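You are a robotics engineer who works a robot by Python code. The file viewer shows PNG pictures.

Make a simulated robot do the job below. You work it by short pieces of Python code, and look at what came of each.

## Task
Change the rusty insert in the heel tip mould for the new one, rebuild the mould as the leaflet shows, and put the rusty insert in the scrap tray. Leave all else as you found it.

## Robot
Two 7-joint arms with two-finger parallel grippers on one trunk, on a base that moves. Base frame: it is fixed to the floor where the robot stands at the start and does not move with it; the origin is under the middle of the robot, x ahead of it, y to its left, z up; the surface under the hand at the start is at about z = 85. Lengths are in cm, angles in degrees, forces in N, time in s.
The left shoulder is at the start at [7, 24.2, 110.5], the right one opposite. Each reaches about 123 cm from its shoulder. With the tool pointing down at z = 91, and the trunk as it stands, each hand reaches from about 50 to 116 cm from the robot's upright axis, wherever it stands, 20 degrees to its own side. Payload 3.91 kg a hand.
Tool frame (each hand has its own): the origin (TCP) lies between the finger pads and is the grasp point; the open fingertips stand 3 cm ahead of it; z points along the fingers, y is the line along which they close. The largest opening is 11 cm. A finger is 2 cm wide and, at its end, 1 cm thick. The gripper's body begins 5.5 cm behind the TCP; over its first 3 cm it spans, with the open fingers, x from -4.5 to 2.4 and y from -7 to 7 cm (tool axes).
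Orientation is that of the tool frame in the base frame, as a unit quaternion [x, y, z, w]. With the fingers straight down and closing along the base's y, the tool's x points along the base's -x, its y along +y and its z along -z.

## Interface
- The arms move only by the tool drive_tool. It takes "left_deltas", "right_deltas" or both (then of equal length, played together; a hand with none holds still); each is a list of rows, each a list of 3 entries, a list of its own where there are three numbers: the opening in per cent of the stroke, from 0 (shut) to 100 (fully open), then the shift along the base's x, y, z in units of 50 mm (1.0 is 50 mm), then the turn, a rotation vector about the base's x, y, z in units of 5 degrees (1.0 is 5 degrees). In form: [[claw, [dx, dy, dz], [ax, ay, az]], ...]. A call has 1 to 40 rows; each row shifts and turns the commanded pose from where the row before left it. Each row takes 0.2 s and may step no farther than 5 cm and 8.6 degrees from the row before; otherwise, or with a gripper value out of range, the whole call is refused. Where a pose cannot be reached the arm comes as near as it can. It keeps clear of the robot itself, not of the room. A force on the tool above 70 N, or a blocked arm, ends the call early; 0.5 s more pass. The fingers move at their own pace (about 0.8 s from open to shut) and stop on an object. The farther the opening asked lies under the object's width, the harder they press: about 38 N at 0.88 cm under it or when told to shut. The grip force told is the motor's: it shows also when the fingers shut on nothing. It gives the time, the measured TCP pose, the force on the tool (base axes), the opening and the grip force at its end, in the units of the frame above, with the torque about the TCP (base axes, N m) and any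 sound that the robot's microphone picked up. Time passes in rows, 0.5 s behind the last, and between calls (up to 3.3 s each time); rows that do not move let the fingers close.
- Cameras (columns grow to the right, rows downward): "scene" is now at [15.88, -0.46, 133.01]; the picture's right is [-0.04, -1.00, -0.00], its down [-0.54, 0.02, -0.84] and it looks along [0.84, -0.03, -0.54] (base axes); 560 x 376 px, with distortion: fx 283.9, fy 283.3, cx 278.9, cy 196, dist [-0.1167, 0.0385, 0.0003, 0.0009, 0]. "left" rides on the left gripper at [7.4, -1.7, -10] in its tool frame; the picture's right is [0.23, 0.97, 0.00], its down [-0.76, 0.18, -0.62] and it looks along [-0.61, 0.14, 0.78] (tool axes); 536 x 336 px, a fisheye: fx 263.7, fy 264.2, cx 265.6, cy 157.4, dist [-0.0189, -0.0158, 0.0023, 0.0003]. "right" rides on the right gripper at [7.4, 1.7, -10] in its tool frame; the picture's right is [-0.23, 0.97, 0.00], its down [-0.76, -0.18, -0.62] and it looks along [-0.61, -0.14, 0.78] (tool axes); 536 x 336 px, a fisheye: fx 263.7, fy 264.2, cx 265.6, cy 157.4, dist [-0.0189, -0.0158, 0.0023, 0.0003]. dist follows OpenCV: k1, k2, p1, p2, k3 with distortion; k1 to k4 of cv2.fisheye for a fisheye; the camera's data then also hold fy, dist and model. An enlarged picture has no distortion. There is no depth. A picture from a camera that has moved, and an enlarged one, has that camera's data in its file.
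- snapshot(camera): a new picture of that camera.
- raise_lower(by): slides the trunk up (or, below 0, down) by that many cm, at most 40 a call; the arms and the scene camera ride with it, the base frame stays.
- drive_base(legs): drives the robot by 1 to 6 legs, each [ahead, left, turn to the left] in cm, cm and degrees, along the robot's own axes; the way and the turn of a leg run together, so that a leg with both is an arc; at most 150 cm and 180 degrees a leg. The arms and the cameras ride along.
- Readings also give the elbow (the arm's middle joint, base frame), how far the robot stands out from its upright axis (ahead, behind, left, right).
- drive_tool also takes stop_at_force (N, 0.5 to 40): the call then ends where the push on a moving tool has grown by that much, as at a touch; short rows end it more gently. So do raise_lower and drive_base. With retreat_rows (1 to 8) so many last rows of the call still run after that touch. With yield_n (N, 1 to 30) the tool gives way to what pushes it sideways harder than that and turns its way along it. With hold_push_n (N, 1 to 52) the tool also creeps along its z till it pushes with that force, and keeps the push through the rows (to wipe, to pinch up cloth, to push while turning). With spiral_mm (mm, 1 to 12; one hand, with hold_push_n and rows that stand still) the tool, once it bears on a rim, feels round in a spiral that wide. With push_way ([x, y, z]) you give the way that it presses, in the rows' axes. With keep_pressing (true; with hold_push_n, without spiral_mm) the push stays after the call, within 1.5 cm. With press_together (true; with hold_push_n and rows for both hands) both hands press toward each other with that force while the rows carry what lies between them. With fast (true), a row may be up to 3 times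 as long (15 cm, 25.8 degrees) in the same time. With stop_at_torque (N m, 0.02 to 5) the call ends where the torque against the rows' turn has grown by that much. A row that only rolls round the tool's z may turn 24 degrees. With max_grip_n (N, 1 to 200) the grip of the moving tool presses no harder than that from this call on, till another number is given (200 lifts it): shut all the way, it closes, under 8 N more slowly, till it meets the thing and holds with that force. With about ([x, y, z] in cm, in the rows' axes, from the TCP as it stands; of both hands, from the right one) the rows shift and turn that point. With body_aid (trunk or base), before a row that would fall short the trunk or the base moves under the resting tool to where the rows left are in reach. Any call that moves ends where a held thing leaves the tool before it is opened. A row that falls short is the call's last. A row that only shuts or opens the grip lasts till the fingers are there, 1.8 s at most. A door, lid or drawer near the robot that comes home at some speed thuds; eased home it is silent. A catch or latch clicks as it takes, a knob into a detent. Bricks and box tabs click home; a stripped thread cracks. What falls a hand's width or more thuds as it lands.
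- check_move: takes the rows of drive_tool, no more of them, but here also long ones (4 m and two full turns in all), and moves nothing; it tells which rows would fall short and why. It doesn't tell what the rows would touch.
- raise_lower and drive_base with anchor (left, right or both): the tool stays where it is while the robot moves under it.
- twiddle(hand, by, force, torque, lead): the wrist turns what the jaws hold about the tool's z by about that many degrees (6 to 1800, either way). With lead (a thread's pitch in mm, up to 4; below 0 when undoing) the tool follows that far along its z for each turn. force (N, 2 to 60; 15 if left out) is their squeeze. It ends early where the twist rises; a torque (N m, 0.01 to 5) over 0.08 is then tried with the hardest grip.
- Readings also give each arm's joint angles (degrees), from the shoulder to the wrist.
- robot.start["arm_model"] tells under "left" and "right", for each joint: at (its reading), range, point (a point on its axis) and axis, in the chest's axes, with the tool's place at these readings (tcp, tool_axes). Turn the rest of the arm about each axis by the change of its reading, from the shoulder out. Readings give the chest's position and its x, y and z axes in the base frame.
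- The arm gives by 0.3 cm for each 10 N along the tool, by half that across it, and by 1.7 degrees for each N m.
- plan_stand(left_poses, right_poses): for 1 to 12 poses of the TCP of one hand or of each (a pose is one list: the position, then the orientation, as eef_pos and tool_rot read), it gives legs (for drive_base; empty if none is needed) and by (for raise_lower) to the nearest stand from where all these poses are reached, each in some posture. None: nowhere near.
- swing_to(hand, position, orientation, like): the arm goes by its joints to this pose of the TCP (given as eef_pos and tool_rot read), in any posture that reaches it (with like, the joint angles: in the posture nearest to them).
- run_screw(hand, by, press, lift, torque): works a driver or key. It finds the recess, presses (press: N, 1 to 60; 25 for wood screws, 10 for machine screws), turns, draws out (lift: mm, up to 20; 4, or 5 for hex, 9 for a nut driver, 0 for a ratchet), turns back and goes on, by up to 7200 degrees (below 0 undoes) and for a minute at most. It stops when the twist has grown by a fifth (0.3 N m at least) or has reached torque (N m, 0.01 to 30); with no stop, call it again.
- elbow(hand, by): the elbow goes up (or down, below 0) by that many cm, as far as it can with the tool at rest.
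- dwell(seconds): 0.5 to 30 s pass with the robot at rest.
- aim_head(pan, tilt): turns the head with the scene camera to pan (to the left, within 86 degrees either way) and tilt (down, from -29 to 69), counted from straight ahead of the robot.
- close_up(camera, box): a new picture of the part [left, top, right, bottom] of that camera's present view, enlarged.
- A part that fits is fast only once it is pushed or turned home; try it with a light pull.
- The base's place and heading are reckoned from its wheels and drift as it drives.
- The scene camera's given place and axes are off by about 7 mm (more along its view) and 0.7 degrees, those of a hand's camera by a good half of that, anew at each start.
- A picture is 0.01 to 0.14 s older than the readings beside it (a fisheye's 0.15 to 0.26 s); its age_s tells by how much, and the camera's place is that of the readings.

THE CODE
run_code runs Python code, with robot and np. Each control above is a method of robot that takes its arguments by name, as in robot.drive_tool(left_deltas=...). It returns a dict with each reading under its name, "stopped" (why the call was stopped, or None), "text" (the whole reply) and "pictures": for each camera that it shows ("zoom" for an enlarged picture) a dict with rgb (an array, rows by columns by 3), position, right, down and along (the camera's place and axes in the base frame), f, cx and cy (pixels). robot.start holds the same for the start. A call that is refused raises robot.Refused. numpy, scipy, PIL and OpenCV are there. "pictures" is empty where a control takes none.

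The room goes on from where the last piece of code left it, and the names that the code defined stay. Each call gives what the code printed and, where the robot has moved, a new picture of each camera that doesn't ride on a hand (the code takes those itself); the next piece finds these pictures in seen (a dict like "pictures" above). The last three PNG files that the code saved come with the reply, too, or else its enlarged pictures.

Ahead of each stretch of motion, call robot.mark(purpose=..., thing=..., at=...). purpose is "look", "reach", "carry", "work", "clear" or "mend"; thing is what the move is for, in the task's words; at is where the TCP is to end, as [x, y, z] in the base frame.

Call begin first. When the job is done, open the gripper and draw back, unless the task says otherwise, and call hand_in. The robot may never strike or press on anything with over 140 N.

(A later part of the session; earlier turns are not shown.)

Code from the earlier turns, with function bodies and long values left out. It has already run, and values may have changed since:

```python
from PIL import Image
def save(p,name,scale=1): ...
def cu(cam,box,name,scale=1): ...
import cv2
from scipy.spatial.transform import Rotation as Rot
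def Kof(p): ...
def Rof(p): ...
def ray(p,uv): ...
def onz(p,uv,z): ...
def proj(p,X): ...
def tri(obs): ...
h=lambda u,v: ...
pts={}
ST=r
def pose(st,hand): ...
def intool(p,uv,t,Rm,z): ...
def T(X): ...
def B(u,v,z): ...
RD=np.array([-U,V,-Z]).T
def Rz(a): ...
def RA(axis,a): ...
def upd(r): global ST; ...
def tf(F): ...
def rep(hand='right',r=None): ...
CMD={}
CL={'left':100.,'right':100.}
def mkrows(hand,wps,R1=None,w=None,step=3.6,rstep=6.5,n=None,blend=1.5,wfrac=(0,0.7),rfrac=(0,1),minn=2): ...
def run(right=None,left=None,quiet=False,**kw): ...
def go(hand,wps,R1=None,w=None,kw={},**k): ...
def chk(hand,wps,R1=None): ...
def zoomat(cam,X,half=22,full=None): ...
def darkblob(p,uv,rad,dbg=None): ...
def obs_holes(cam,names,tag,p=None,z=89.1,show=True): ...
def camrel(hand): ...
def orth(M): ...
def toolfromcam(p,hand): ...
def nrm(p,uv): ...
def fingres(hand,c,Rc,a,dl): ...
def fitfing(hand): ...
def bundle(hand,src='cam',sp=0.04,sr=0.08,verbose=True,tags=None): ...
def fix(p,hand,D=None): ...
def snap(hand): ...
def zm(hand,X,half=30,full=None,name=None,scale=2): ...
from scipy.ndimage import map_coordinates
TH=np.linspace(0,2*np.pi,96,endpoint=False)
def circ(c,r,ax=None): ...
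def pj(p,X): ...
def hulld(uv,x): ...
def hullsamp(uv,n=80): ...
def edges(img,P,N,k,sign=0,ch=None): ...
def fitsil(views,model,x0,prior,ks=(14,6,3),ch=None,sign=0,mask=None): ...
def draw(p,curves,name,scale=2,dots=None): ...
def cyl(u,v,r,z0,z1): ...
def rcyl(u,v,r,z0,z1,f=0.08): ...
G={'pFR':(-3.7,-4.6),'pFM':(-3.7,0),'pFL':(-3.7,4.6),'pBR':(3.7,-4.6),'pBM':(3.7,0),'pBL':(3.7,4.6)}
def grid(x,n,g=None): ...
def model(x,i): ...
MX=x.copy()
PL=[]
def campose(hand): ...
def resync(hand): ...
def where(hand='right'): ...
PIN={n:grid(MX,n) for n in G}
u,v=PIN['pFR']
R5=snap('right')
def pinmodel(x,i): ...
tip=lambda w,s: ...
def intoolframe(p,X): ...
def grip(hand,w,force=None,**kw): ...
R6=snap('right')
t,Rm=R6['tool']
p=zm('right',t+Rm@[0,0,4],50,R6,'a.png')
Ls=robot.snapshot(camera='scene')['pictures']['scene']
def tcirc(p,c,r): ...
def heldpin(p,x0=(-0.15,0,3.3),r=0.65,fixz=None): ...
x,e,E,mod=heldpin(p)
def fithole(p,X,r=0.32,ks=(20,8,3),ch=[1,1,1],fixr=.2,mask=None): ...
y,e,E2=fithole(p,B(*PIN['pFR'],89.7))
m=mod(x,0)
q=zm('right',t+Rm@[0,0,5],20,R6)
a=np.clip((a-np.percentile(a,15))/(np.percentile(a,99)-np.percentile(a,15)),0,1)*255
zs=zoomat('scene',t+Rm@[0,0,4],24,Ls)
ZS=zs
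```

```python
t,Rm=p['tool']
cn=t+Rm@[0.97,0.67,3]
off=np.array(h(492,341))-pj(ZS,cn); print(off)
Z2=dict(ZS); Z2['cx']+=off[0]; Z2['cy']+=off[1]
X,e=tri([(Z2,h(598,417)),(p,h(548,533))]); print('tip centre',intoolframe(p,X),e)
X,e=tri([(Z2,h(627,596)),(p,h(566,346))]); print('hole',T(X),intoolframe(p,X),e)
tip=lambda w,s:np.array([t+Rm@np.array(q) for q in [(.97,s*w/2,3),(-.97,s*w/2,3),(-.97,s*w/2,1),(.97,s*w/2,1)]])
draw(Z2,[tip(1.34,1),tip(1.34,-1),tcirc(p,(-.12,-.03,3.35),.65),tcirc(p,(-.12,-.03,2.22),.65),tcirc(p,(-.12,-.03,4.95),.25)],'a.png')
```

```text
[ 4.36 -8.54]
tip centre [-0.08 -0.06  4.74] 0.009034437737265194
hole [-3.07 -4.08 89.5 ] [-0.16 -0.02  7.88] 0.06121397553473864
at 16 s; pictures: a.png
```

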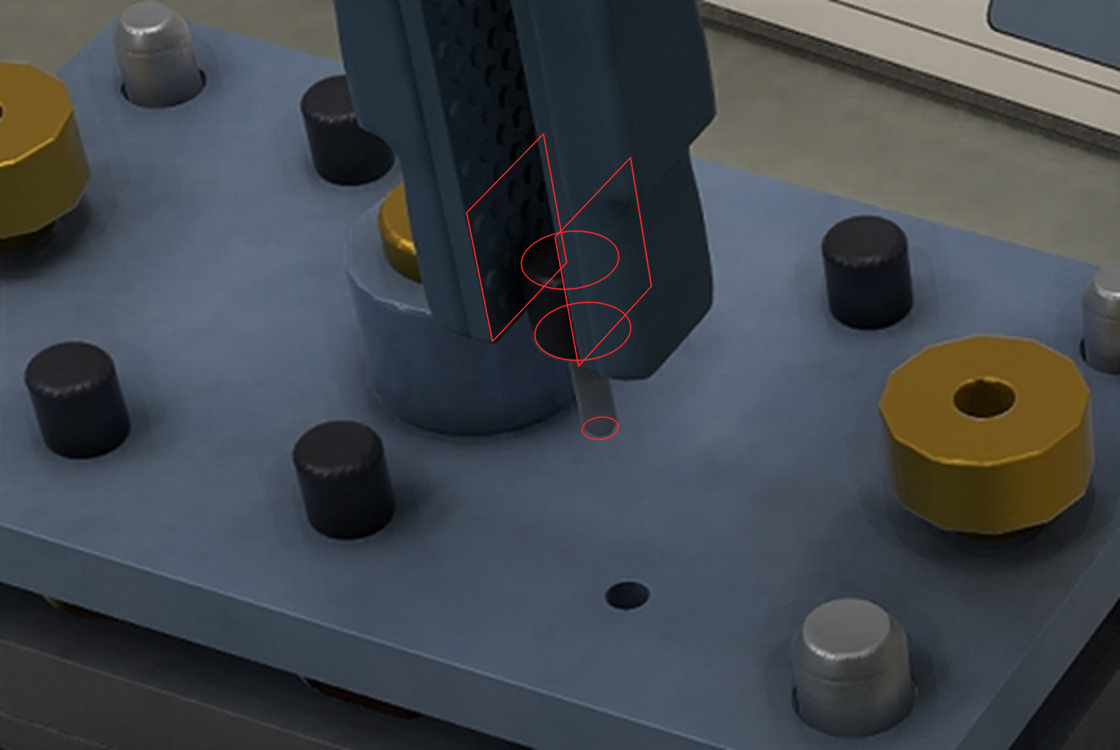

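```python
ZB=88.45; ZP=89.6
HOLE={f'h{i+1}':np.array([9.32-0.016*i,-21.93-3.6*i]) for i in range(6)}
for n in HOLE: pts[n]=B(*HOLE[n],ZB)
def heldx(full=None,zb=3.35):
    full=full or snap('right'); t,Rm=full['tool']; p=zm('right',t+Rm@[0,0,4],50,full)
    x,e,E,mod=heldpin(p,(-0.1,-0.04,zb),fixz=0.002); return x,e,p,E,mod
def sight(X,name='a.png',zb=3.35,r=0.31):
    """pin in hand against the hole at X: returns the shift that lines them up"""
    full=snap('right'); x,e,p,E,mod=heldx(full,zb); t,Rm=p['tool']
    y,e2,E2=fithole(p,X,r,mask=None)
    tipw=T(t+Rm@[x[0],x[1],zb+1.5]); d=y[:2]-tipw[:2]
    m=mod(x,0)
    if name: draw(p,[m[:96],m[96:192],circ(B(y[0],y[1],X[2]),y[2]),tcirc(p,(x[0],x[1],zb+1.4),.25)],name,2,np.vstack(E+E2))
    print('  pin',x,round(e,2),'hole',y,round(e2,2),'shift',d)
    return d,x,y,max(e,e2)
u,v=HOLE['h6']
go('right',[B(-2,-8,99),B(u-.1,v+3,98.5),B(u-.1,v+.05,97),B(u-.1,v+.05,95.2)],blend=2.0); where()
d,x,y,e=sight(pts['h6'])
```

```text
right T [  9.17 -39.87  95.29] rot [-0.17 -0.2  -0.32] F [ 0.63  0.37 -1.1 ] M [-0.02 -0.01  0.01] w 1.18 g 13.7 t 19.5  ["right joints allow a turn about the tool's z of: [80.0, -260.0]"]
  cam [  9.21 -39.9   95.21] [-0.2  -0.16 -0.34] cam-cmd [ 0.07 -0.02  0.01] eef-cam [-0.04  0.02  0.08]
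  pin [-0.13 -0.04  3.35] 0.18 hole [  9.28 -39.91   0.31] 0.22 shift [-0.07  0.05]
at 20 s; pictures: scene, a.png
```

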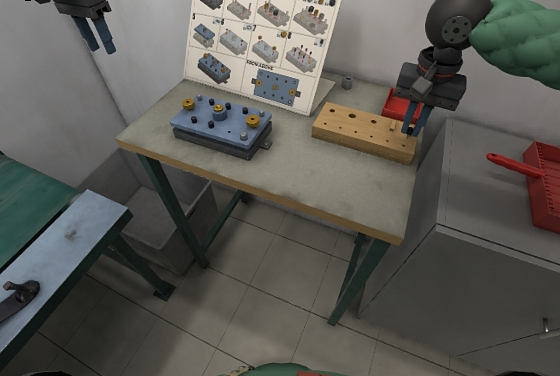

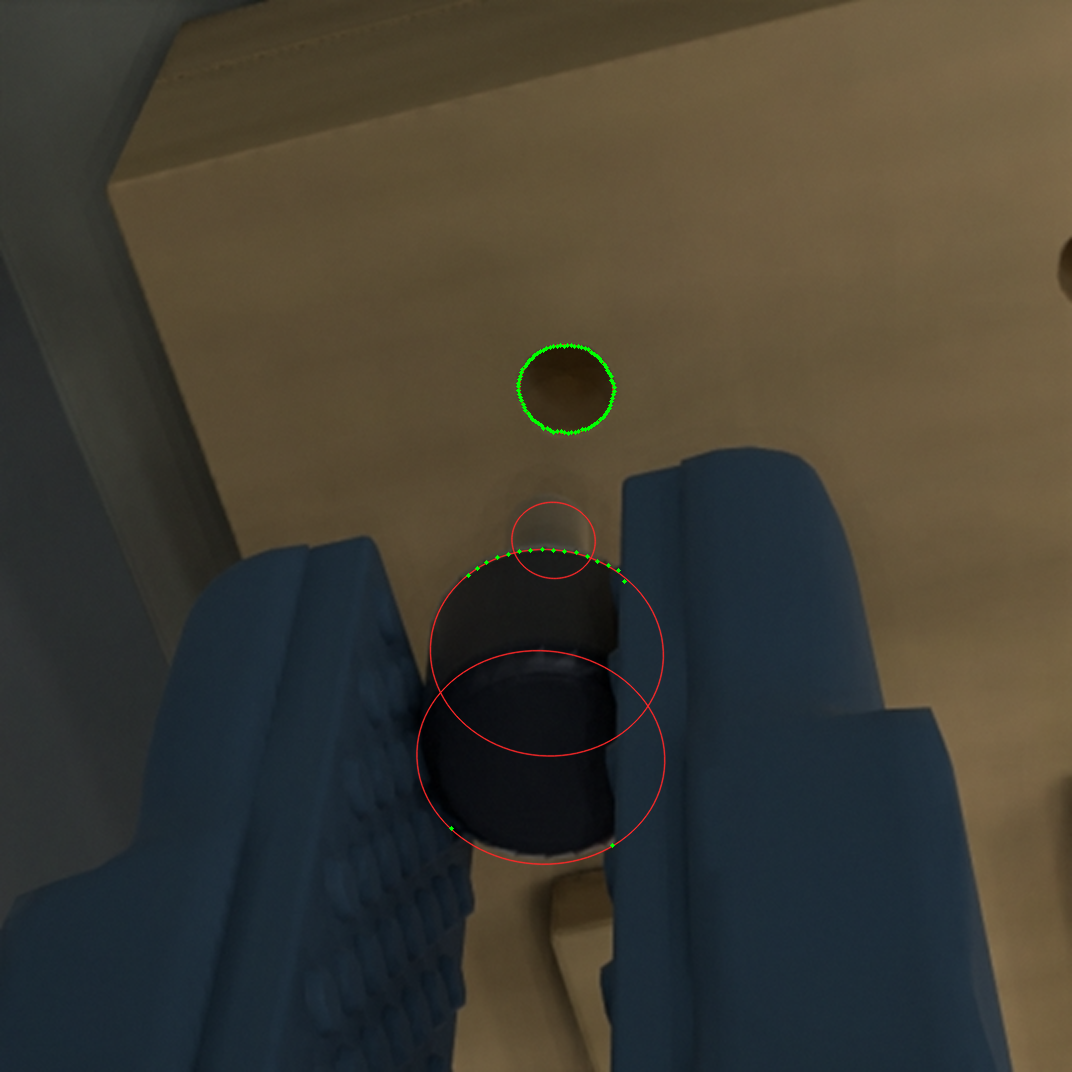

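```python
def heldpin(p,x0=(-0.15,0,3.3),r=0.645,fixz=None):
    def mod(x,i): return np.vstack([tcirc(p,(x[0],x[1],x[2]),r),tcirc(p,(x[0],x[1],x[2]-1.05),r),tcirc(p,(x[0],x[1],x[2]-1.13),r-.08)])
    x,e,E=fitsil([p],mod,x0,[.5,.1,fixz or .5],ks=(16,6,3),mask=lambda P,N,i:(np.abs(N[:,1])>0.78))
    return x,e,E,mod
d,x,y,e=sight(pts['h6'],None)
c=T(CMD['right'][0]); tgt=c[:2]+d; print(tgt)
r=go('right',[B(*tgt,94.2),B(*tgt,91.65)],step=0.55,blend=0.3,kw=dict(stop_at_force=4)); where()
print(r['text'][-400:])
```

```text
pin [-0.12 -0.03  3.35] 0.23 hole [  9.28 -39.91   0.31] 0.22 shift [-0.06  0.04]
[  9.08 -39.84]
right T [  9.02 -39.85  93.22] rot [-0.21 -0.09 -0.11] F [ 0.29 -0.14  0.7 ] M [-0.01 -0.03  0.01] w 1.18 g 13.6 t 21.5 stopped in row 7 (right hand): the force on the tool changed by as much as was asked; the commanded pose now lies on the row's line, as far along as the tool got ["right joints allow a turn about the tool's z of: [80.0, -260.0]", "stopped in row 7 (right hand): the force on the tool changed by as much as was asked; the commanded pose now lies on the row's line, as far along as the tool got"]
  cam [  9.   -39.88  93.22] [-0.19 -0.18 -0.26] cam-cmd [0. 0. 0.] eef-cam [0.01 0.03 0.  ]
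]
robot x, y, heading: [31.35, 7.63, -22.2]
stands out: [86.5, 27.0, 77.3, 78.7]
chest position: [31.95, 7.44, 110.49]
chest axes: [[0.9247, -0.3807, -0.0088], [0.3807, 0.9247, -0.0004], [0.0083, -0.003, 1.0]]
head pan, tilt: [-0.1, 51.9]
stopped in row 7 (right hand): the force on the tool changed by as much as was asked; the commanded pose now lies on the row's line, as far along as the tool got
at 21 s; pictures: scene, 105_zoom.png
```

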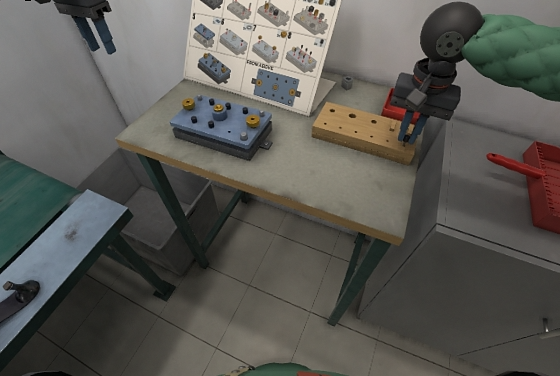

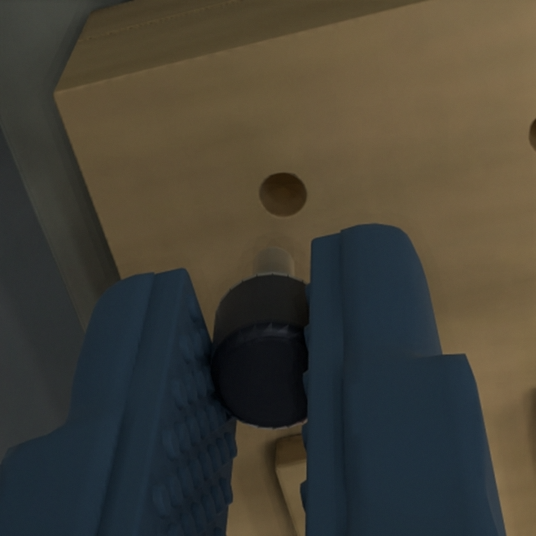

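```python
full=snap('right'); t,Rm=full['tool']; p=zm('right',t+Rm@[0,0,4.2],24,full,'a.png')
save(zoomat('scene',t+Rm@[0,0,4.5],16),'b.png',2)
print(heldx(full)[0])
upd(robot.dwell(seconds=0.5)); rep()
```

```text
[-0.15 -0.04  3.35]
right T [  9.   -39.87  93.22] rot [-0.21 -0.09 -0.11] F [-0.3   0.84 -1.1 ] M [-0.02 -0.01 -0.02] w 1.18 g 14.6 t 22.0
at 22 s; pictures: scene, a.png, b.png
```

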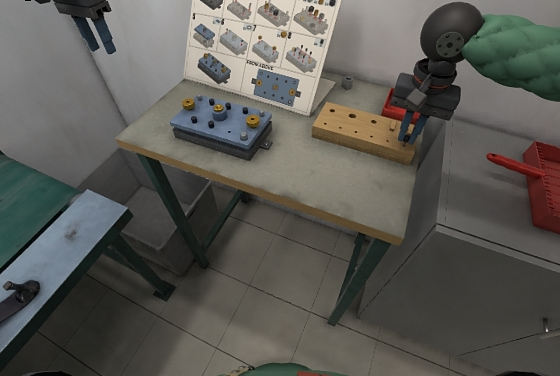

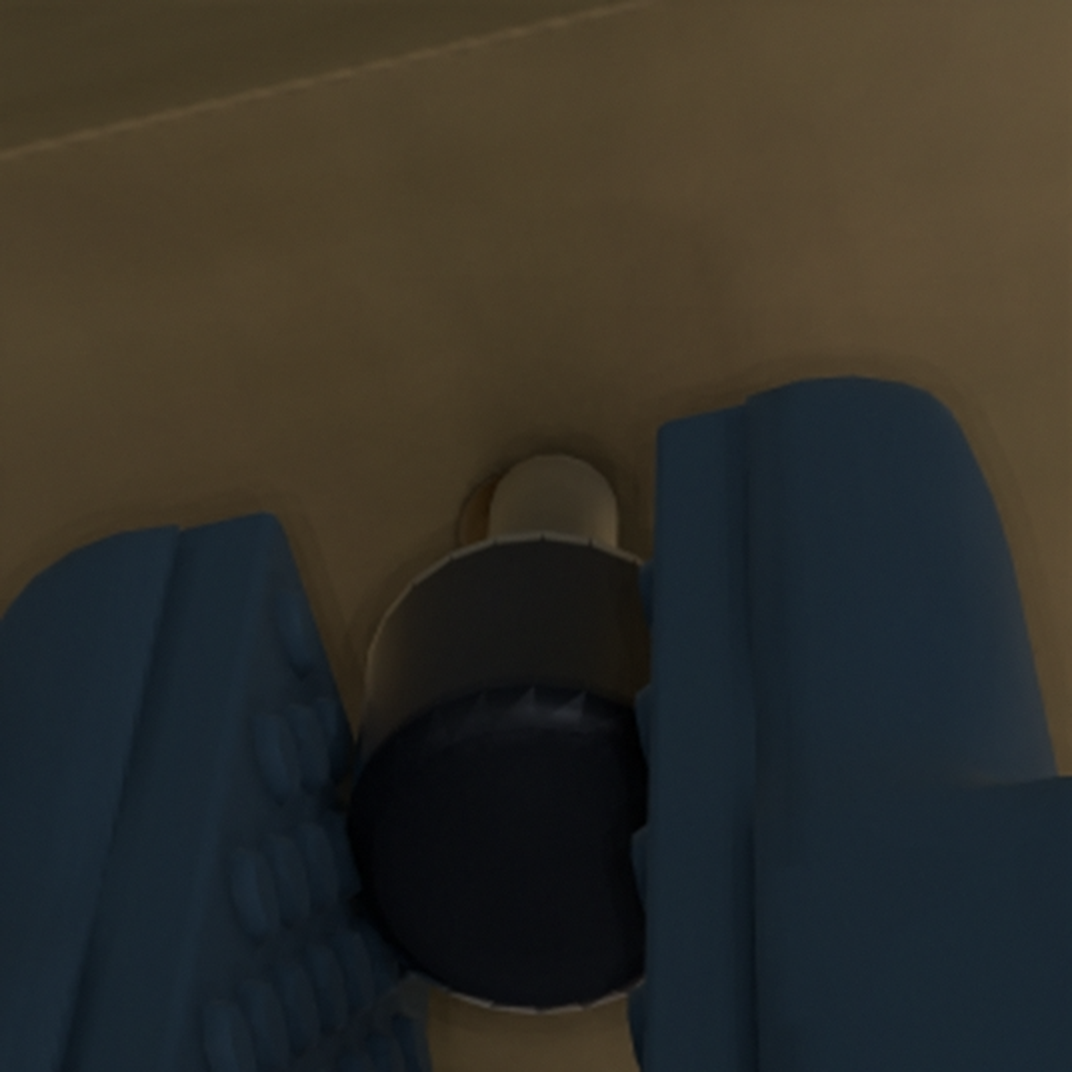

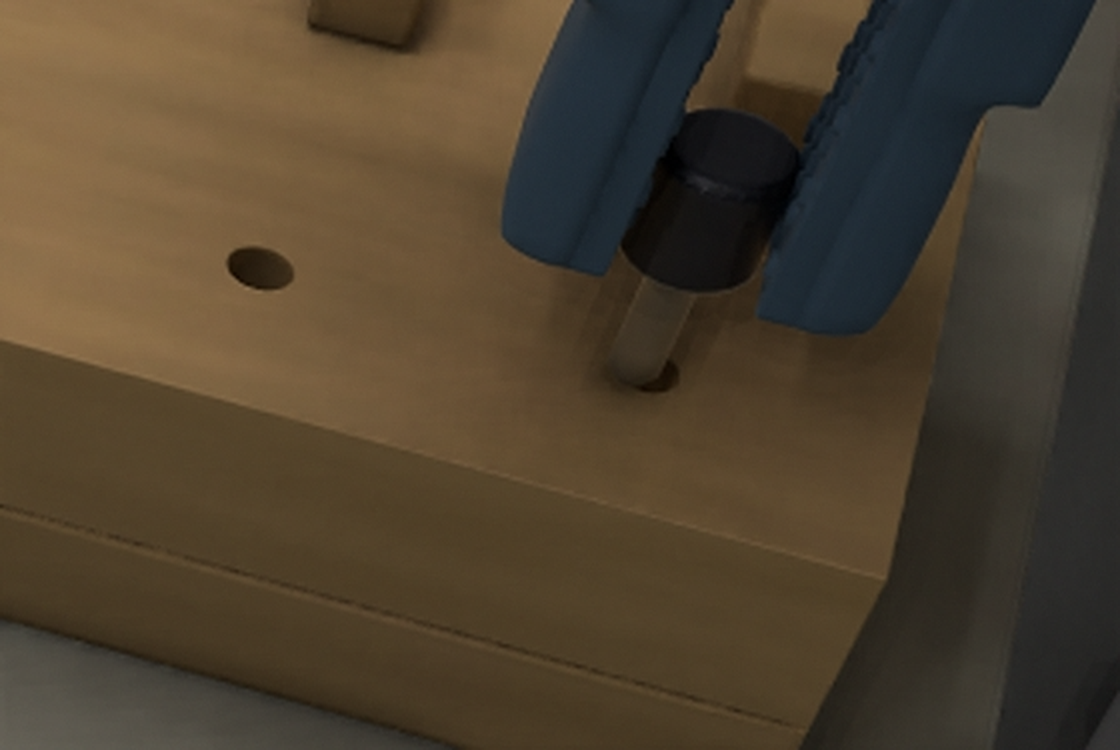

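```python
c=T(CMD['right'][0]); print(c); tgt=c[:2]+[0.13,-0.06]
r=go('right',[B(*tgt,93.2),B(*tgt,91.6)],step=0.4,blend=0.05,kw=dict(stop_at_force=7,max_grip_n=25)); where()
full=snap('right'); t,Rm=full['tool']; p=zm('right',t+Rm@[0,0,3.5],30,full,'a.png')
save(zoomat('scene',t+Rm@[0,0,3.5],16),'b.png',2)
```

```text
[  9.   -39.88  93.22]
right T [  9.06 -39.89  91.63] rot [-0.36 -0.03 -0.11] F [ 0.95 -1.32  2.7 ] M [ 0.   -0.01 -0.03] w 1.19 g 21.8 t 23.4  ["right joints allow a turn about the tool's z of: [80.0, -260.0]"]
  cam [  9.13 -39.83  91.55] [-0.23 -0.06 -0.28] cam-cmd [-0.    0.1  -0.05] eef-cam [-0.07 -0.06  0.08]
at 23 s; pictures: scene, a.png, b.png
```

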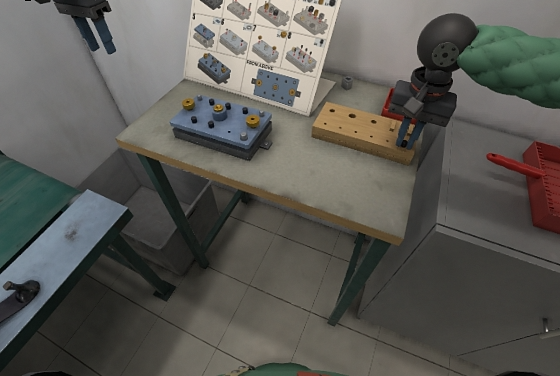

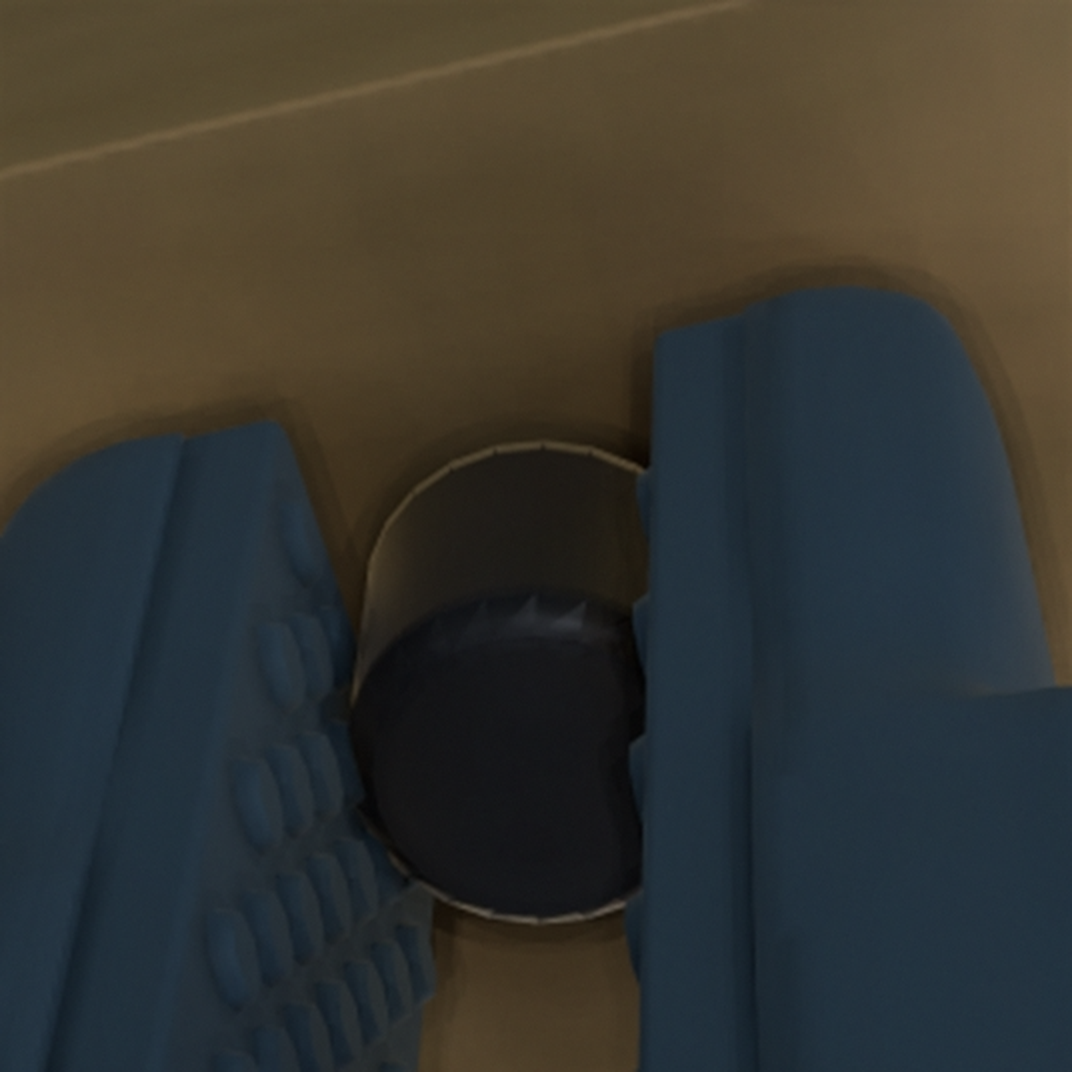

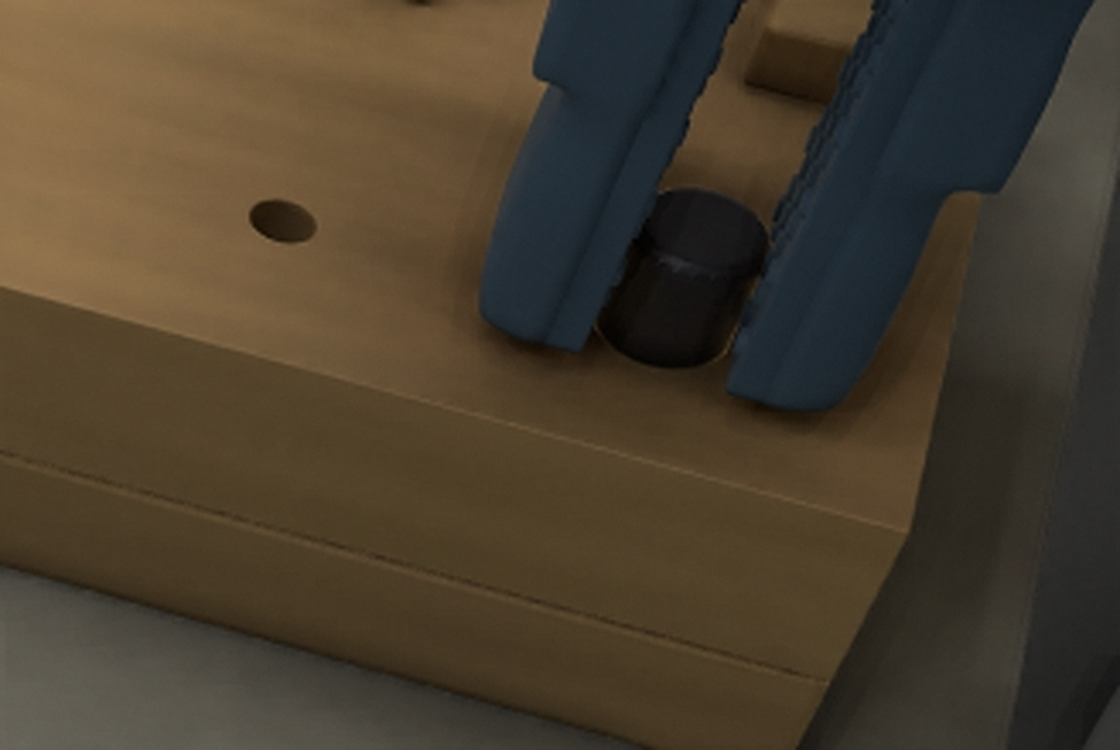

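```python
CMD['right']=(B(9.21,-39.90,91.6),CMD['right'][1])
ZB=88.3; ZP=89.57
def run(right=None,left=None,quiet=False,**kw):
    a={}
    n=max(len(x[0]) for x in (right,left) if x)
    for hand,x in (('right',right),('left',left)):
        if x: a[hand+'_deltas']=x[0]+[[x[2],[0,0,0],[0,0,0]]]*(n-len(x[0]))
    r=upd(robot.drive_tool(**a,**kw))
    for hand,x in (('right',right),('left',left)):
        if x:
            old=CMD[hand]; CMD[hand]=x[1];CL[hand]=x[2]
            if 'hold_push_n' in kw or 'yield_n' in kw: resync(hand)
            elif r['stopped']:
                m=(campose(hand)[0]+pose(r,hand)[0])/2
                P=old[0]+np.vstack([[0,0,0],np.cumsum([q[1] for q in x[0]],0)*5]); s=np.linspace(0,len(P)-1,2000)
                Q=np.array([np.interp(s,np.arange(len(P)),P[:,k]) for k in range(3)]).T
                i=np.linalg.norm(Q-m,axis=1).argmin()
                rv=np.vstack([[0,0,0],np.cumsum([q[2] for q in x[0]],0)*5]); rvi=np.array([np.interp(s[i],np.arange(len(P)),rv[:,k]) for k in range(3)])
                CMD[hand]=(Q[i],Rot.from_rotvec(rvi,degrees=True).as_matrix()@old[1])
            if not quiet: rep(hand)
    return r
def rep(hand='right',r=None):
    r=r or ST
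    t,Rm=pose(r,hand); e=Rot.from_matrix(Rm@RD.T).as_rotvec(degrees=True)
    ex=[l for l in r['text'].split('\n') if not any(l.startswith(k) for k in('time_s','left_','right_','trunk','robot x','stands','chest','head','stopped','left joints','right joints'))]
    print(hand,'T',T(t),'cmd',T(CMD[hand][0]),'rot',tf(e),'F',tf(r[hand+'_wrist_force']),'M',tf(r[hand+'_ft_torque']),'w',r[hand+'_width'],'g',r[hand+'_grip_force'],'t',r['time_s'],(r['stopped'] or '')[:90],ex or '')
PINC={n:np.array(PIN[n])+[0.12,-0.12] for n in PIN}
HOLEC={f'h{i+1}':np.array([9.35+0.015*(5-i),-39.93+3.6*(5-i)]) for i in range(6)}
def here(hand='right'): return T(CMD[hand][0])
def hop(tgt,zend,ztop,hand='right',w=None,R1=None,up=None,down=None,step=3.6,**k):
    """up, across and down in one rounded path"""
    c=here(hand); a=np.array(c[:2]); b=np.array(tgt[:2]); d=b-a; L=np.linalg.norm(d); e=d/max(L,1e-6); m=min(3,L/3)
    z1=max(c[2],ztop-1.2 if up is None else up); z2=max(zend,ztop-1.2 if down is None else down)
    w_=[B(*a,z1),B(*(a+e*m),ztop),B(*(b-e*m),ztop),B(*b,z2),B(*b,zend)]
    rows,end,cl=mkrows(hand,w_,R1,w,step=step,blend=1.2,**k)
    return rows,end,cl
def chain(hand,*parts):
    """join several stretches into one call; each part is a function giving rows"""
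    keep=CMD[hand],CL[hand]; rows=[]
    for f in parts:
        x=f(); rows+=x[0]; CMD[hand]=x[1]; CL[hand]=x[2]
    CMD[hand],CL[hand]=keep
    return rows,x[1],x[2]
def timed(hand,wps,speeds,R1=None,w=None,blend=1.2,acc=1.1,rfrac=(0.15,0.85),wfrac=0.0):
    """rounded path; speeds = cm per row on each leg, with smooth changes of pace"""
    p0,R0_=CMD[hand]; R1=R0_ if R1 is None else R1
    P=np.array([p0]+[np.array(x,float) for x in wps]); seg=np.linalg.norm(np.diff(P,axis=0),axis=1)
    keep=seg>1e-6; P=np.vstack([P[:1],P[1:][keep]]); seg=seg[keep]; speeds=np.array(speeds,float)[keep]
    s=np.r_[0,np.cumsum(seg)]; L=s[-1]; x=np.linspace(0,L,1500); dx=x[1]
    v=speeds[np.clip(np.searchsorted(s,x)-1,0,len(seg)-1)].copy(); v[0]=v[-1]=0.02
    for i in range(1,len(x)): v[i]=min(v[i],np.sqrt(v[i-1]**2+2*acc*dx))
    for i in range(len(x)-2,-1,-1): v[i]=min(v[i],np.sqrt(v[i+1]**2+2*acc*dx))
    tt=np.r_[0,np.cumsum(2*dx/(v[1:]+v[:-1]))]; n=int(np.ceil(tt[-1]))
    rv=Rot.from_matrix(R1@R0_.T).as_rotvec(degrees=True)
    def at(q):
        b=min(blend,q,L-q); xs=np.linspace(q-b,q+b,21); return np.array([np.interp(xs,s,P[:,k]).mean() for k in range(3)])
    while True:
        xs=np.interp(np.linspace(0,tt[-1],n+1),tt,x); f=xs/L
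        fr=np.clip((f-rfrac[0])/(rfrac[1]-rfrac[0]),0,1); fr=0.5*fr+0.5*(3*fr**2-2*fr**3)
        if np.diff(fr).max()*np.linalg.norm(rv)<8.3: break
        n+=1
    Q=np.array([at(q) for q in xs]); c0=CL[hand]; c1=c0 if w is None else w/11*100
    rows=[[float(c1 if f[i+1]>wfrac else c0),((Q[i+1]-Q[i])/5).tolist(),(rv*(fr[i+1]-fr[i])/5).tolist()] for i in range(n)]
    return rows,(P[-1],R1),c1
def hop(tgt,zend,ztop,hand='right',vup=1.3,vdown=1.3,vmax=4.2,zup=None,zdown=None,**k):
    c=here(hand); a=np.array(c[:2]); b=np.array(tgt[:2]); d=b-a; L=np.linalg.norm(d); e=d/max(L,1e-6); m=min(3,L/3)
    z1=max(c[2],ztop-1.2 if zup is None else zup); z2=max(zend,ztop-1.2 if zdown is None else zdown)
    return timed(hand,[B(*a,z1),B(*(a+e*m),ztop),B(*(b-e*m),ztop),B(*b,z2),B(*b,zend)],[vup,vmax,vmax,vmax,vdown],**k)
def sight(X,name='a.png',zb=3.35,r=0.31,x0=None):
    full=snap('right'); x,e,p,E,mod=heldx(full,zb); t,Rm=p['tool']
    ch=pj(p,X); ct=pj(p,t+Rm@[x[0],x[1],zb+1.4]); rp=0.25*p['f']/((X-p['position'])@p['along'])
    mask=lambda P,N,i:(np.linalg.norm(P-ct,axis=1)>rp+12)&((P[:,1]<ct[1])|(np.abs(P[:,0]-ct[0])>rp+12))
    y,e2,E2=fithole(p,X,r,ks=(14,7,3),mask=mask,fixr=0.02)
    tipw=T(t+Rm@[x[0],x[1],zb+1.5]); d=y[:2]-tipw[:2]
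    m=mod(x,0)
    if name: draw(p,[m[:96],m[96:192],circ(B(y[0],y[1],X[2]),y[2]),tcirc(p,(x[0],x[1],zb+1.4),.25)],name,2,np.vstack(E+E2))
    print('  pin',x,round(e,2),'hole',y,round(e2,2),len(E2[0]),'shift',d)
    return d,x,y,max(e,e2)
def letgo(thing,w,hand='right'):
    robot.mark(purpose='clear',thing=thing,at=CMD[hand][0].tolist()); return grip(hand,w)
def pin_out(n,hn):
    robot.mark(purpose='reach',thing='core pin',at=B(*PINC[n],92.9).tolist())
    r=run(right=hop(PINC[n],92.9,97.5)); assert not r['stopped']
    grip('right',0,25); assert 1.05<ST['right_width']<1.35
    x=heldx()[0]; print('  held',x)
    tg=HOLEC[hn]+[x[0],0]
    robot.mark(purpose='carry',thing='core pin',at=B(*tg,91.6).tolist())
    r=run(right=hop(tg,94.3,98.3,zup=96.0,zdown=96.8,vup=1.0)); assert not r['stopped']
    return sight(B(*HOLEC[hn],ZB))
letgo('core pin',2.3)
d,x,y,e=pin_out('pBR','h5')
```

```text
right T [  9.05 -39.85  91.6 ] cmd [  9.21 -39.9   91.6 ] rot [-0.36 -0.03 -0.11] F [-0.29  0.14 -0.1 ] M [-0.01  0.01 -0.04] w 2.24 g 0.2 t 24.2  
right T [ 4.12 -4.1  92.93] cmd [ 4.21 -4.17 92.9 ] rot [-0.36 -0.03 -0.11] F [-1.28  0.54  0.1 ] M [-0.04  0.03 -0.02] w 2.24 g 0.0 t 28.4  
right T [ 4.17 -4.11 92.92] cmd [ 4.21 -4.17 92.9 ] rot [ 0.09 -0.21 -0.21] F [-0.21 -0.22  0.3 ] M [-0.01  0.02 -0.01] w 1.19 g 22.8 t 29.5  
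  held [-0.13 -0.07  3.35]
right T [  9.2  -36.17  94.18] cmd [  9.24 -36.33  94.3 ] rot [-0.17 -0.2  -0.32] F [-0.02  0.99 -0.4 ] M [ 0.01 -0.01  0.01] w 1.19 g 23.1 t 33.3  
  pin [-0.13 -0.1   3.35] 0.71 hole [  9.22 -36.3    0.31] 0.25 80 shift [-0.22  0.14]
at 33 s; pictures: scene, a.png
```

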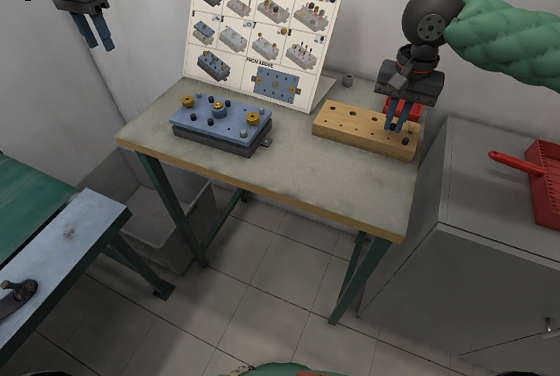

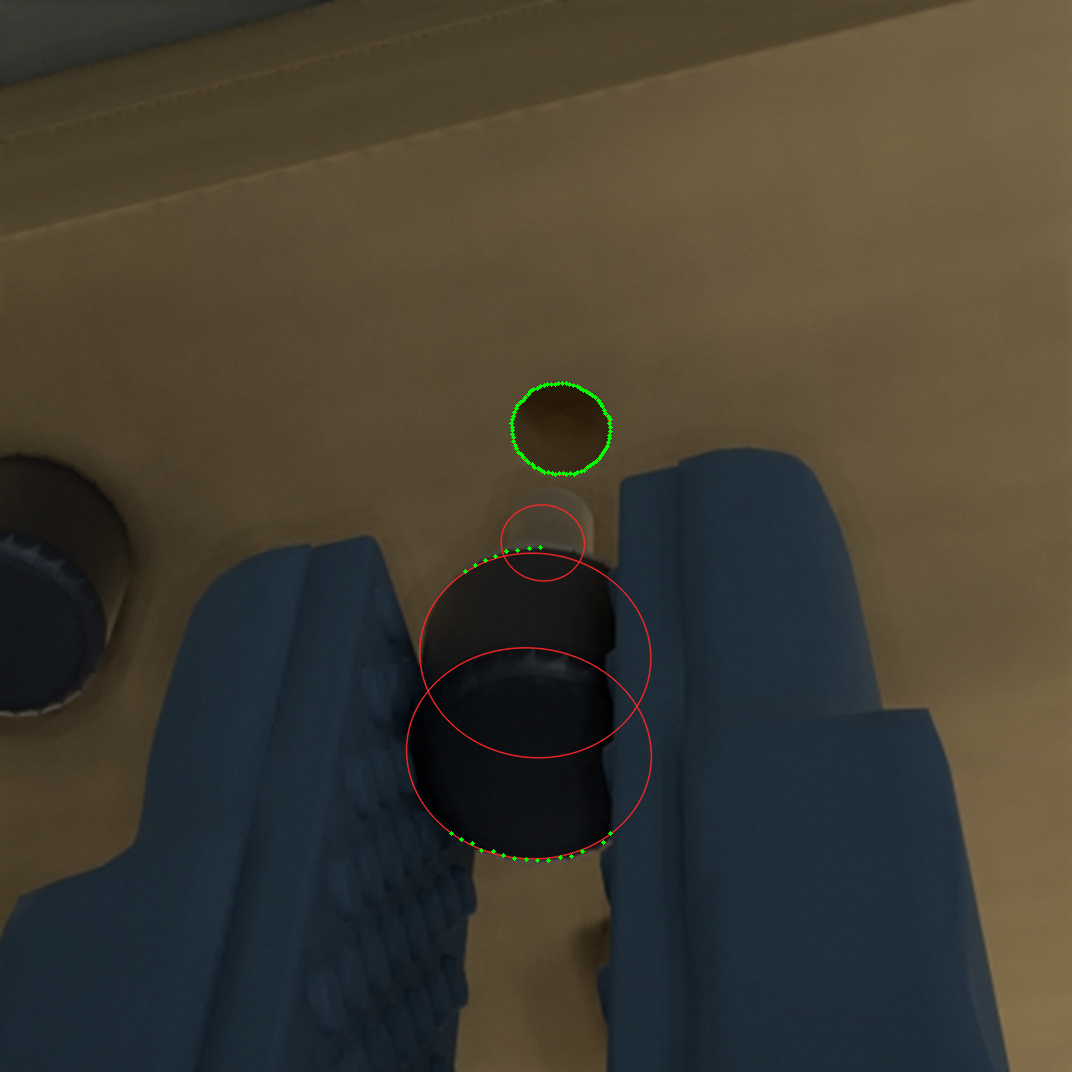

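```python
def ideal(p,hand='right'):
    """picture with the tool's place taken as commanded (steadier than the readings)"""
    t,Rm=p['tool']; q=dict(p); tn=CMD[hand][0].copy(); tn[2]=0.6*tn[2]+0.2*t[2]+0.2*ST[hand+'_eef_pos'][2]
    q['position']=p['position']+tn-t; q['tool']=(tn,Rm); return q
def avgzoom(hand,X,half,full,n=4):
    ps=[zm(hand,X,half,full) for i in range(n)]; p=ps[0]; p['rgb']=np.mean([q['rgb'] for q in ps],0); return p
def stretch(a):
    lo,hi=np.percentile(a,2),np.percentile(a,99.5); return (np.clip((a-lo)/(hi-lo),0,1)**0.8*255).astype(np.uint8)
def sight(X,name='a.png',zb=3.35,r=0.31,x0=(-0.08,-0.04)):
    full=snap('right'); t,Rm=full['tool']; p=ideal(avgzoom('right',t+Rm@[0,0,5.0],24,full)); t,Rm=p['tool']
    p['rgb']=stretch(p['rgb']); zt=zb+1.42
    mod=lambda x,i:np.vstack([tcirc(p,(x[0],x[1],zt),.25),tcirc(p,(x[0],x[1],zt-1),.25)])
    best=None
    # coarse search on the edge strength along the tip's arc
    g=cv2.GaussianBlur(p['rgb'].astype(np.float32),(0,0),1.3); gx=cv2.Sobel(g,cv2.CV_32F,1,0); gy=cv2.Sobel(g,cv2.CV_32F,0,1)
    def score(C,sel):
        uv=pj(p,C); n=np.roll(uv,-1,0)-np.roll(uv,1,0); n=np.c_[n[:,1],-n[:,0]]; n/=np.linalg.norm(n,axis=1)[:,None]
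        n*=np.sign(((uv-uv.mean(0))*n).sum(1))[:,None]; k=sel(uv,n)
        s=np.stack([map_coordinates(gx[...,c],[uv[k,1],uv[k,0]],order=1)*n[k,0]+map_coordinates(gy[...,c],[uv[k,1],uv[k,0]],order=1)*n[k,1] for c in range(3)],1)
        return np.minimum(np.linalg.norm(s,axis=1),40).mean()
    def search(f,c,rng):
        for st,rg in ((0.02,rng),(0.005,(0.02,0.02))):
            cand=[(c[0]+a,c[1]+b) for a in np.arange(-rg[0],rg[0]+1e-6,st) for b in np.arange(-rg[1],rg[1]+1e-6,st)]
            sc=[f(q) for q in cand]; c=cand[int(np.argmax(sc))]
        return np.array(c),max(sc)
    x,s1=search(lambda q:score(tcirc(p,(q[0],q[1],zt),.25),lambda uv,n:n[:,1]<0.05),x0,(0.2,0.08))
    ct=pj(p,t+Rm@[x[0],x[1],zt]); rp=0.25*p['f']/((X-p['position'])@p['along']); Xt=T(X)
    y,s2=search(lambda q:score(circ(B(q[0],q[1],Xt[2]),r),lambda uv,n:(np.linalg.norm(uv-ct,axis=1)>rp+10)&(uv[:,1]<ct[1])),Xt[:2],(0.36,0.3))
    tipw=T(t+Rm@[x[0],x[1],zt]); d=y-tipw[:2]
    if name: draw(p,[circ(B(y[0],y[1],Xt[2]),r),tcirc(p,(x[0],x[1],zt),.25)],name,1)
    print('  tip',x,round(s1,1),'hole',y,round(s2,1),'shift',d,'z',t[2])
    return d,x,y,min(s1,s2)
d,x,y,e=sight(B(*HOLEC['h5'],ZB))
```

```text
tip [-0.04 -0.02] 36.6 hole [  9.18 -36.32] 40.0 shift [-0.1   0.04] z 94.23891599178337
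at 33 s; pictures: a.png
```

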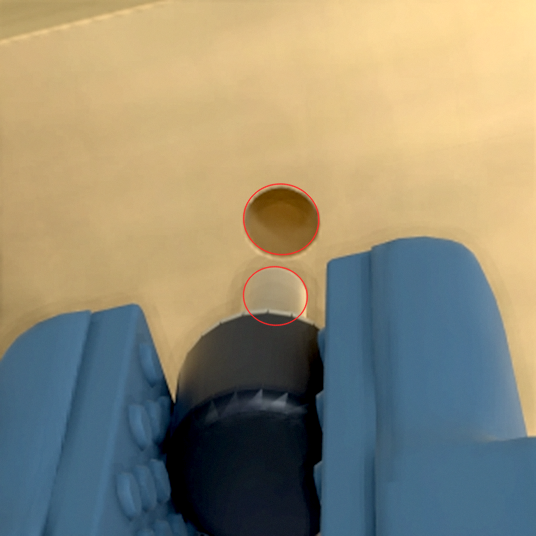

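```python
import inspect
def sight(X,name='a.png',zb=3.35,r=0.31,x0=(-0.08,-0.04)):
    full=snap('right'); t,Rm=full['tool']; p=ideal(avgzoom('right',t+Rm@[0,0,5.0],24,full)); t,Rm=p['tool']
    p['rgb']=stretch(p['rgb']); zt=zb+1.42
    g=cv2.GaussianBlur(p['rgb'].astype(np.float32),(0,0),1.3); gx=cv2.Sobel(g,cv2.CV_32F,1,0); gy=cv2.Sobel(g,cv2.CV_32F,0,1)
    def score(C,sel):
        uv=pj(p,C); n=np.roll(uv,-1,0)-np.roll(uv,1,0); n=np.c_[n[:,1],-n[:,0]]; n/=np.linalg.norm(n,axis=1)[:,None]
        n*=np.sign(((uv-uv.mean(0))*n).sum(1))[:,None]; k=sel(uv,n)
        if k.sum()<25: return 0
        s=np.stack([map_coordinates(gx[...,c],[uv[k,1],uv[k,0]],order=1)*n[k,0]+map_coordinates(gy[...,c],[uv[k,1],uv[k,0]],order=1)*n[k,1] for c in range(3)],1)
        return np.sqrt(np.linalg.norm(s,axis=1)).mean()
    def search(f,c,rng):
        for st,rg in ((0.02,rng),(0.005,(0.02,0.02))):
            cand=[(c[0]+a,c[1]+b) for a in np.arange(-rg[0],rg[0]+1e-6,st) for b in np.arange(-rg[1],rg[1]+1e-6,st)]
            sc=[f(q) for q in cand]; c=cand[int(np.argmax(sc))]
        return np.array(c),max(sc)
    x,s1=search(lambda q:score(tcirc(p,(q[0],q[1],zt),.25),lambda uv,n:n[:,1]<0.05),x0,(0.16,0.08))
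    ct=pj(p,t+Rm@[x[0],x[1],zt]); rp=0.25*p['f']/((X-p['position'])@p['along']); Xt=T(X)
    y,s2=search(lambda q:score(circ(B(q[0],q[1],Xt[2]),r),lambda uv,n:(np.linalg.norm(uv-ct,axis=1)>rp+10)&(uv[:,1]<ct[1])),Xt[:2],(0.36,0.3))
    tipw=T(t+Rm@[x[0],x[1],zt]); d=y-tipw[:2]
    if name: draw(p,[circ(B(y[0],y[1],Xt[2]),r),tcirc(p,(x[0],x[1],zt),.25)],name,1)
    print('  tip',x,round(s1,1),'hole',y,round(s2,1),'shift',d,'z',round(t[2],2))
    return d,x,y,min(s1,s2)
d,x,y,e=sight(B(*HOLEC['h5'],ZB)); where()
upd(robot.dwell(seconds=1.0)); rep(); where()
d,x,y,e=sight(B(*HOLEC['h5'],ZB))
```

```text
tip [-0.04 -0.02] 8.5 hole [  9.21 -36.32] 15.3 shift [-0.07  0.05] z 94.24
  cam [  9.3  -36.32  94.11] [-0.15 -0.08 -0.29] cam-cmd [ 0.06  0.01 -0.19] eef-cam [-0.1   0.16  0.07]
right T [  9.2  -36.15  94.23] cmd [  9.24 -36.33  94.3 ] rot [-0.06 -0.15 -0.32] F [-0.24  1.2  -1.5 ] M [-0.02  0.01  0.02] w 1.19 g 22.3 t 34.3  
  cam [  9.31 -36.31  94.16] [-0.13 -0.12 -0.28] cam-cmd [ 0.07  0.02 -0.14] eef-cam [-0.1   0.16  0.07]
  tip [-0.04 -0.02] 10.7 hole [  9.32 -36.41] 15.2 shift [ 0.03 -0.04] z 94.26
at 34 s; pictures: scene, a.png
```

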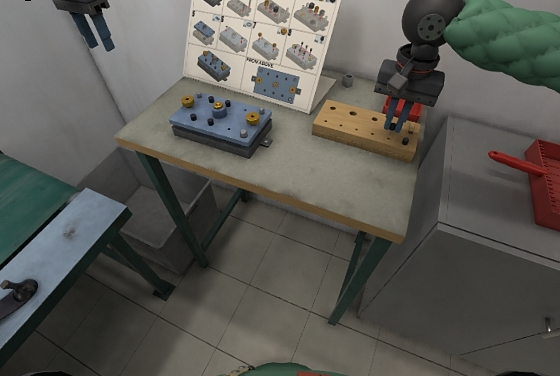

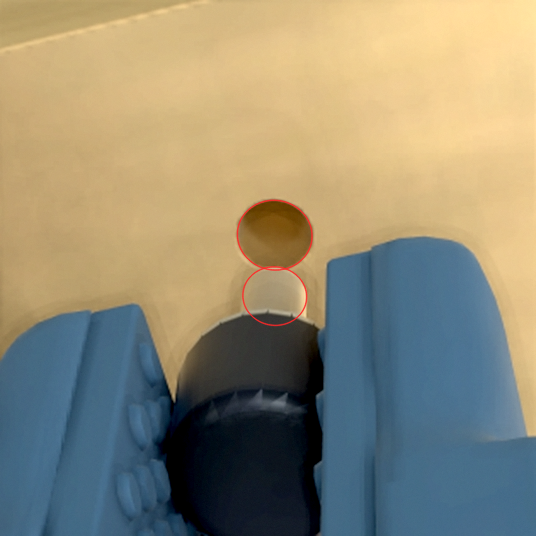

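```python
def still(x,n=2): return x[0]+[[x[2],[0,0,0],[0,0,0]]]*n,x[1],x[2]
SEAT={}
def seat(d,zend,key,f=7):
    tg=here()[:2]+d
    r=run(right=timed('right',[B(*tg,here()[2]-0.5),B(*tg,zend)],[0.4,0.5],blend=0.2),stop_at_force=f)
    SEAT[key]=here().copy(); return here()[2]<zend+0.25
def pin_out(n,hn):
    robot.mark(purpose='reach',thing='core pin',at=B(*PINC[n],92.9).tolist())
    r=run(right=hop(PINC[n],92.9,97.5),quiet=True); assert not r['stopped']
    grip('right',0,25); assert 1.05<ST['right_width']<1.35
    tg=HOLEC[hn]+[-0.08,0]
    robot.mark(purpose='carry',thing='core pin',at=B(*tg,91.6).tolist())
    r=run(right=still(hop(tg,94.4,98.3,zup=96.0,zdown=96.8,vup=1.0))); assert not r['stopped']
    return sight(B(*HOLEC[hn],ZB))
SEAT['h6']=np.array([9.21,-39.90,91.6])
ok=seat(d,91.6,'h5'); assert ok
letgo('core pin',2.3)
d,x,y,e=pin_out('pFM','h4')
```

```text
right T [  9.37 -36.31  91.51] cmd [  9.27 -36.37  91.6 ] rot [-0.17 -0.2  -0.21] F [-0.96 -1.43  0.5 ] M [-0.03 -0.02  0.03] w 1.19 g 22.8 t 36.1  
right T [  9.35 -36.26  91.48] cmd [  9.27 -36.37  91.6 ] rot [-0.21 -0.09 -0.21] F [-0.06 -0.5  -0.4 ] M [ 0.02 -0.01  0.02] w 2.29 g 0.0 t 36.9  
right T [-3.24  0.74 92.83] cmd [-3.18  0.45 92.9 ] rot [-0.26  0.02 -0.21] F [0.27 0.43 1.9 ] M [0.02 0.01 0.01] w 1.14 g 22.7 t 42.1  
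right T [  9.09 -32.7   94.17] cmd [  9.3  -32.73  94.4 ] rot [-0.11 -0.04 -0.21] F [ 0.29 -0.14  0.7 ] M [0.01 0.   0.  ] w 1.14 g 22.8 t 46.0  
  tip [-0.06 -0.03] 10.8 hole [  9.46 -32.78] 16.1 shift [ 0.09 -0.02] z 94.33
at 46 s; pictures: scene, a.png
```

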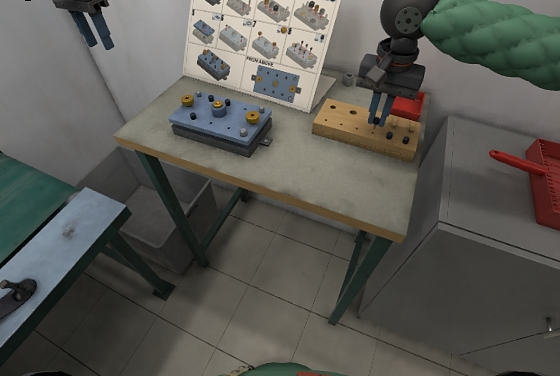

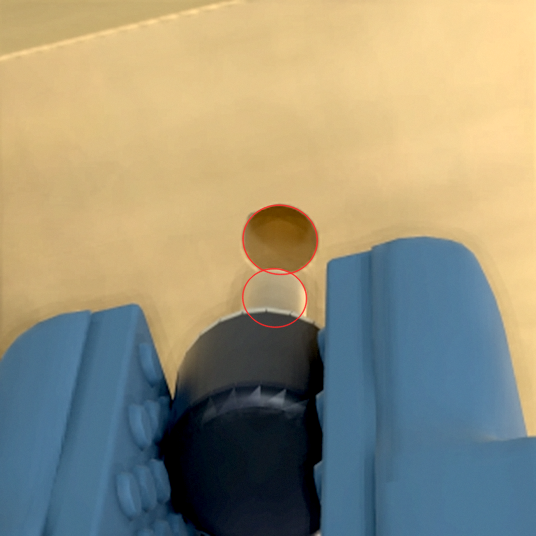

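```python
ok=seat(d+[-0.02,-0.02],91.6,'h4'); assert ok
letgo('core pin',2.3)
d,x,y,e=pin_out('pBM','h3')
```

```text
right T [  9.25 -32.64  91.38] cmd [  9.37 -32.77  91.6 ] rot [-0.17 -0.2  -0.21] F [ 0.01 -0.28  0.5 ] M [ 0.02 -0.02  0.01] w 1.14 g 23.7 t 47.8  
right T [  9.35 -32.61  91.52] cmd [  9.37 -32.77  91.6 ] rot [-0.36 -0.03 -0.21] F [-0.23  0.77 -0.3 ] M [ 0.02 -0.03 -0.01] w 2.29 g 0.0 t 48.6  
right T [ 4.07  0.68 92.73] cmd [ 4.22  0.43 92.9 ] rot [-0.21 -0.09 -0.21] F [-0.79  0.62  2.3 ] M [ 0.06 -0.02 -0.02] w 1.18 g 23.1 t 53.6  
right T [  9.26 -29.05  94.3 ] cmd [  9.32 -29.13  94.4 ] rot [-0.36 -0.03 -0.21] F [-0.51  0.77 -0.1 ] M [ 0.01 -0.01  0.02] w 1.18 g 23.2 t 57.3  
  tip [-0.12 -0.04] 7.6 hole [  9.42 -29.2 ] 15.8 shift [-0.01 -0.02] z 94.34
at 57 s; pictures: scene, a.png
```

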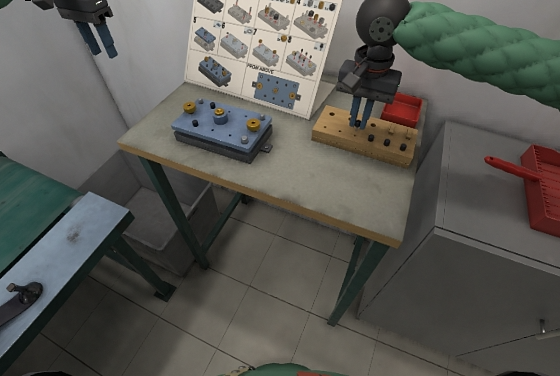

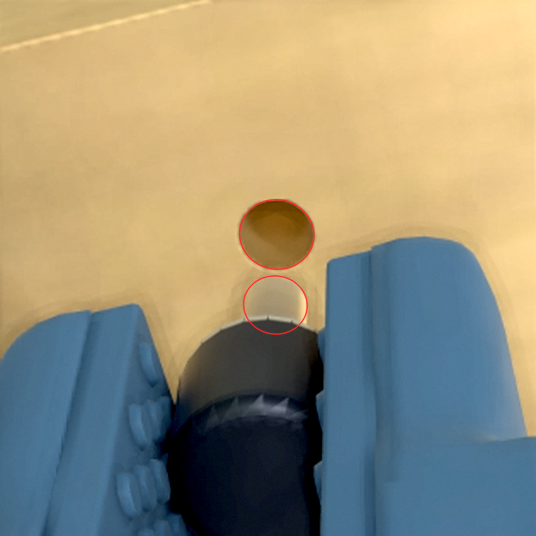

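```python
ok=seat(d+[-0.01,-0.02],91.6,'h3'); assert ok
letgo('core pin',2.3)
d,x,y,e=pin_out('pFL','h2'); assert e>5 and np.abs(d).max()<0.2
ok=seat(d+[-0.01,-0.02],91.6,'h2'); assert ok
letgo('core pin',2.3)
d,x,y,e=pin_out('pBL','h1')
```

```text
right T [  9.24 -29.04  92.75] cmd [  9.29 -29.17  92.81] rot [-0.36 -0.03 -0.21] F [ 0.5  -0.34 -0.3 ] M [-0.01 -0.04 -0.02] w 1.18 g 22.5 t 59.0 stopped in row 6 (right hand): the force on the tool changed by as much as was asked; the  
Traceback (most recent call last):
  File "code36", line 1, in <module>
    ok=seat(d+[-0.01,-0.02],91.6,'h3'); assert ok
                                               ^^
AssertionError
at 59 s; pictures: scene
```

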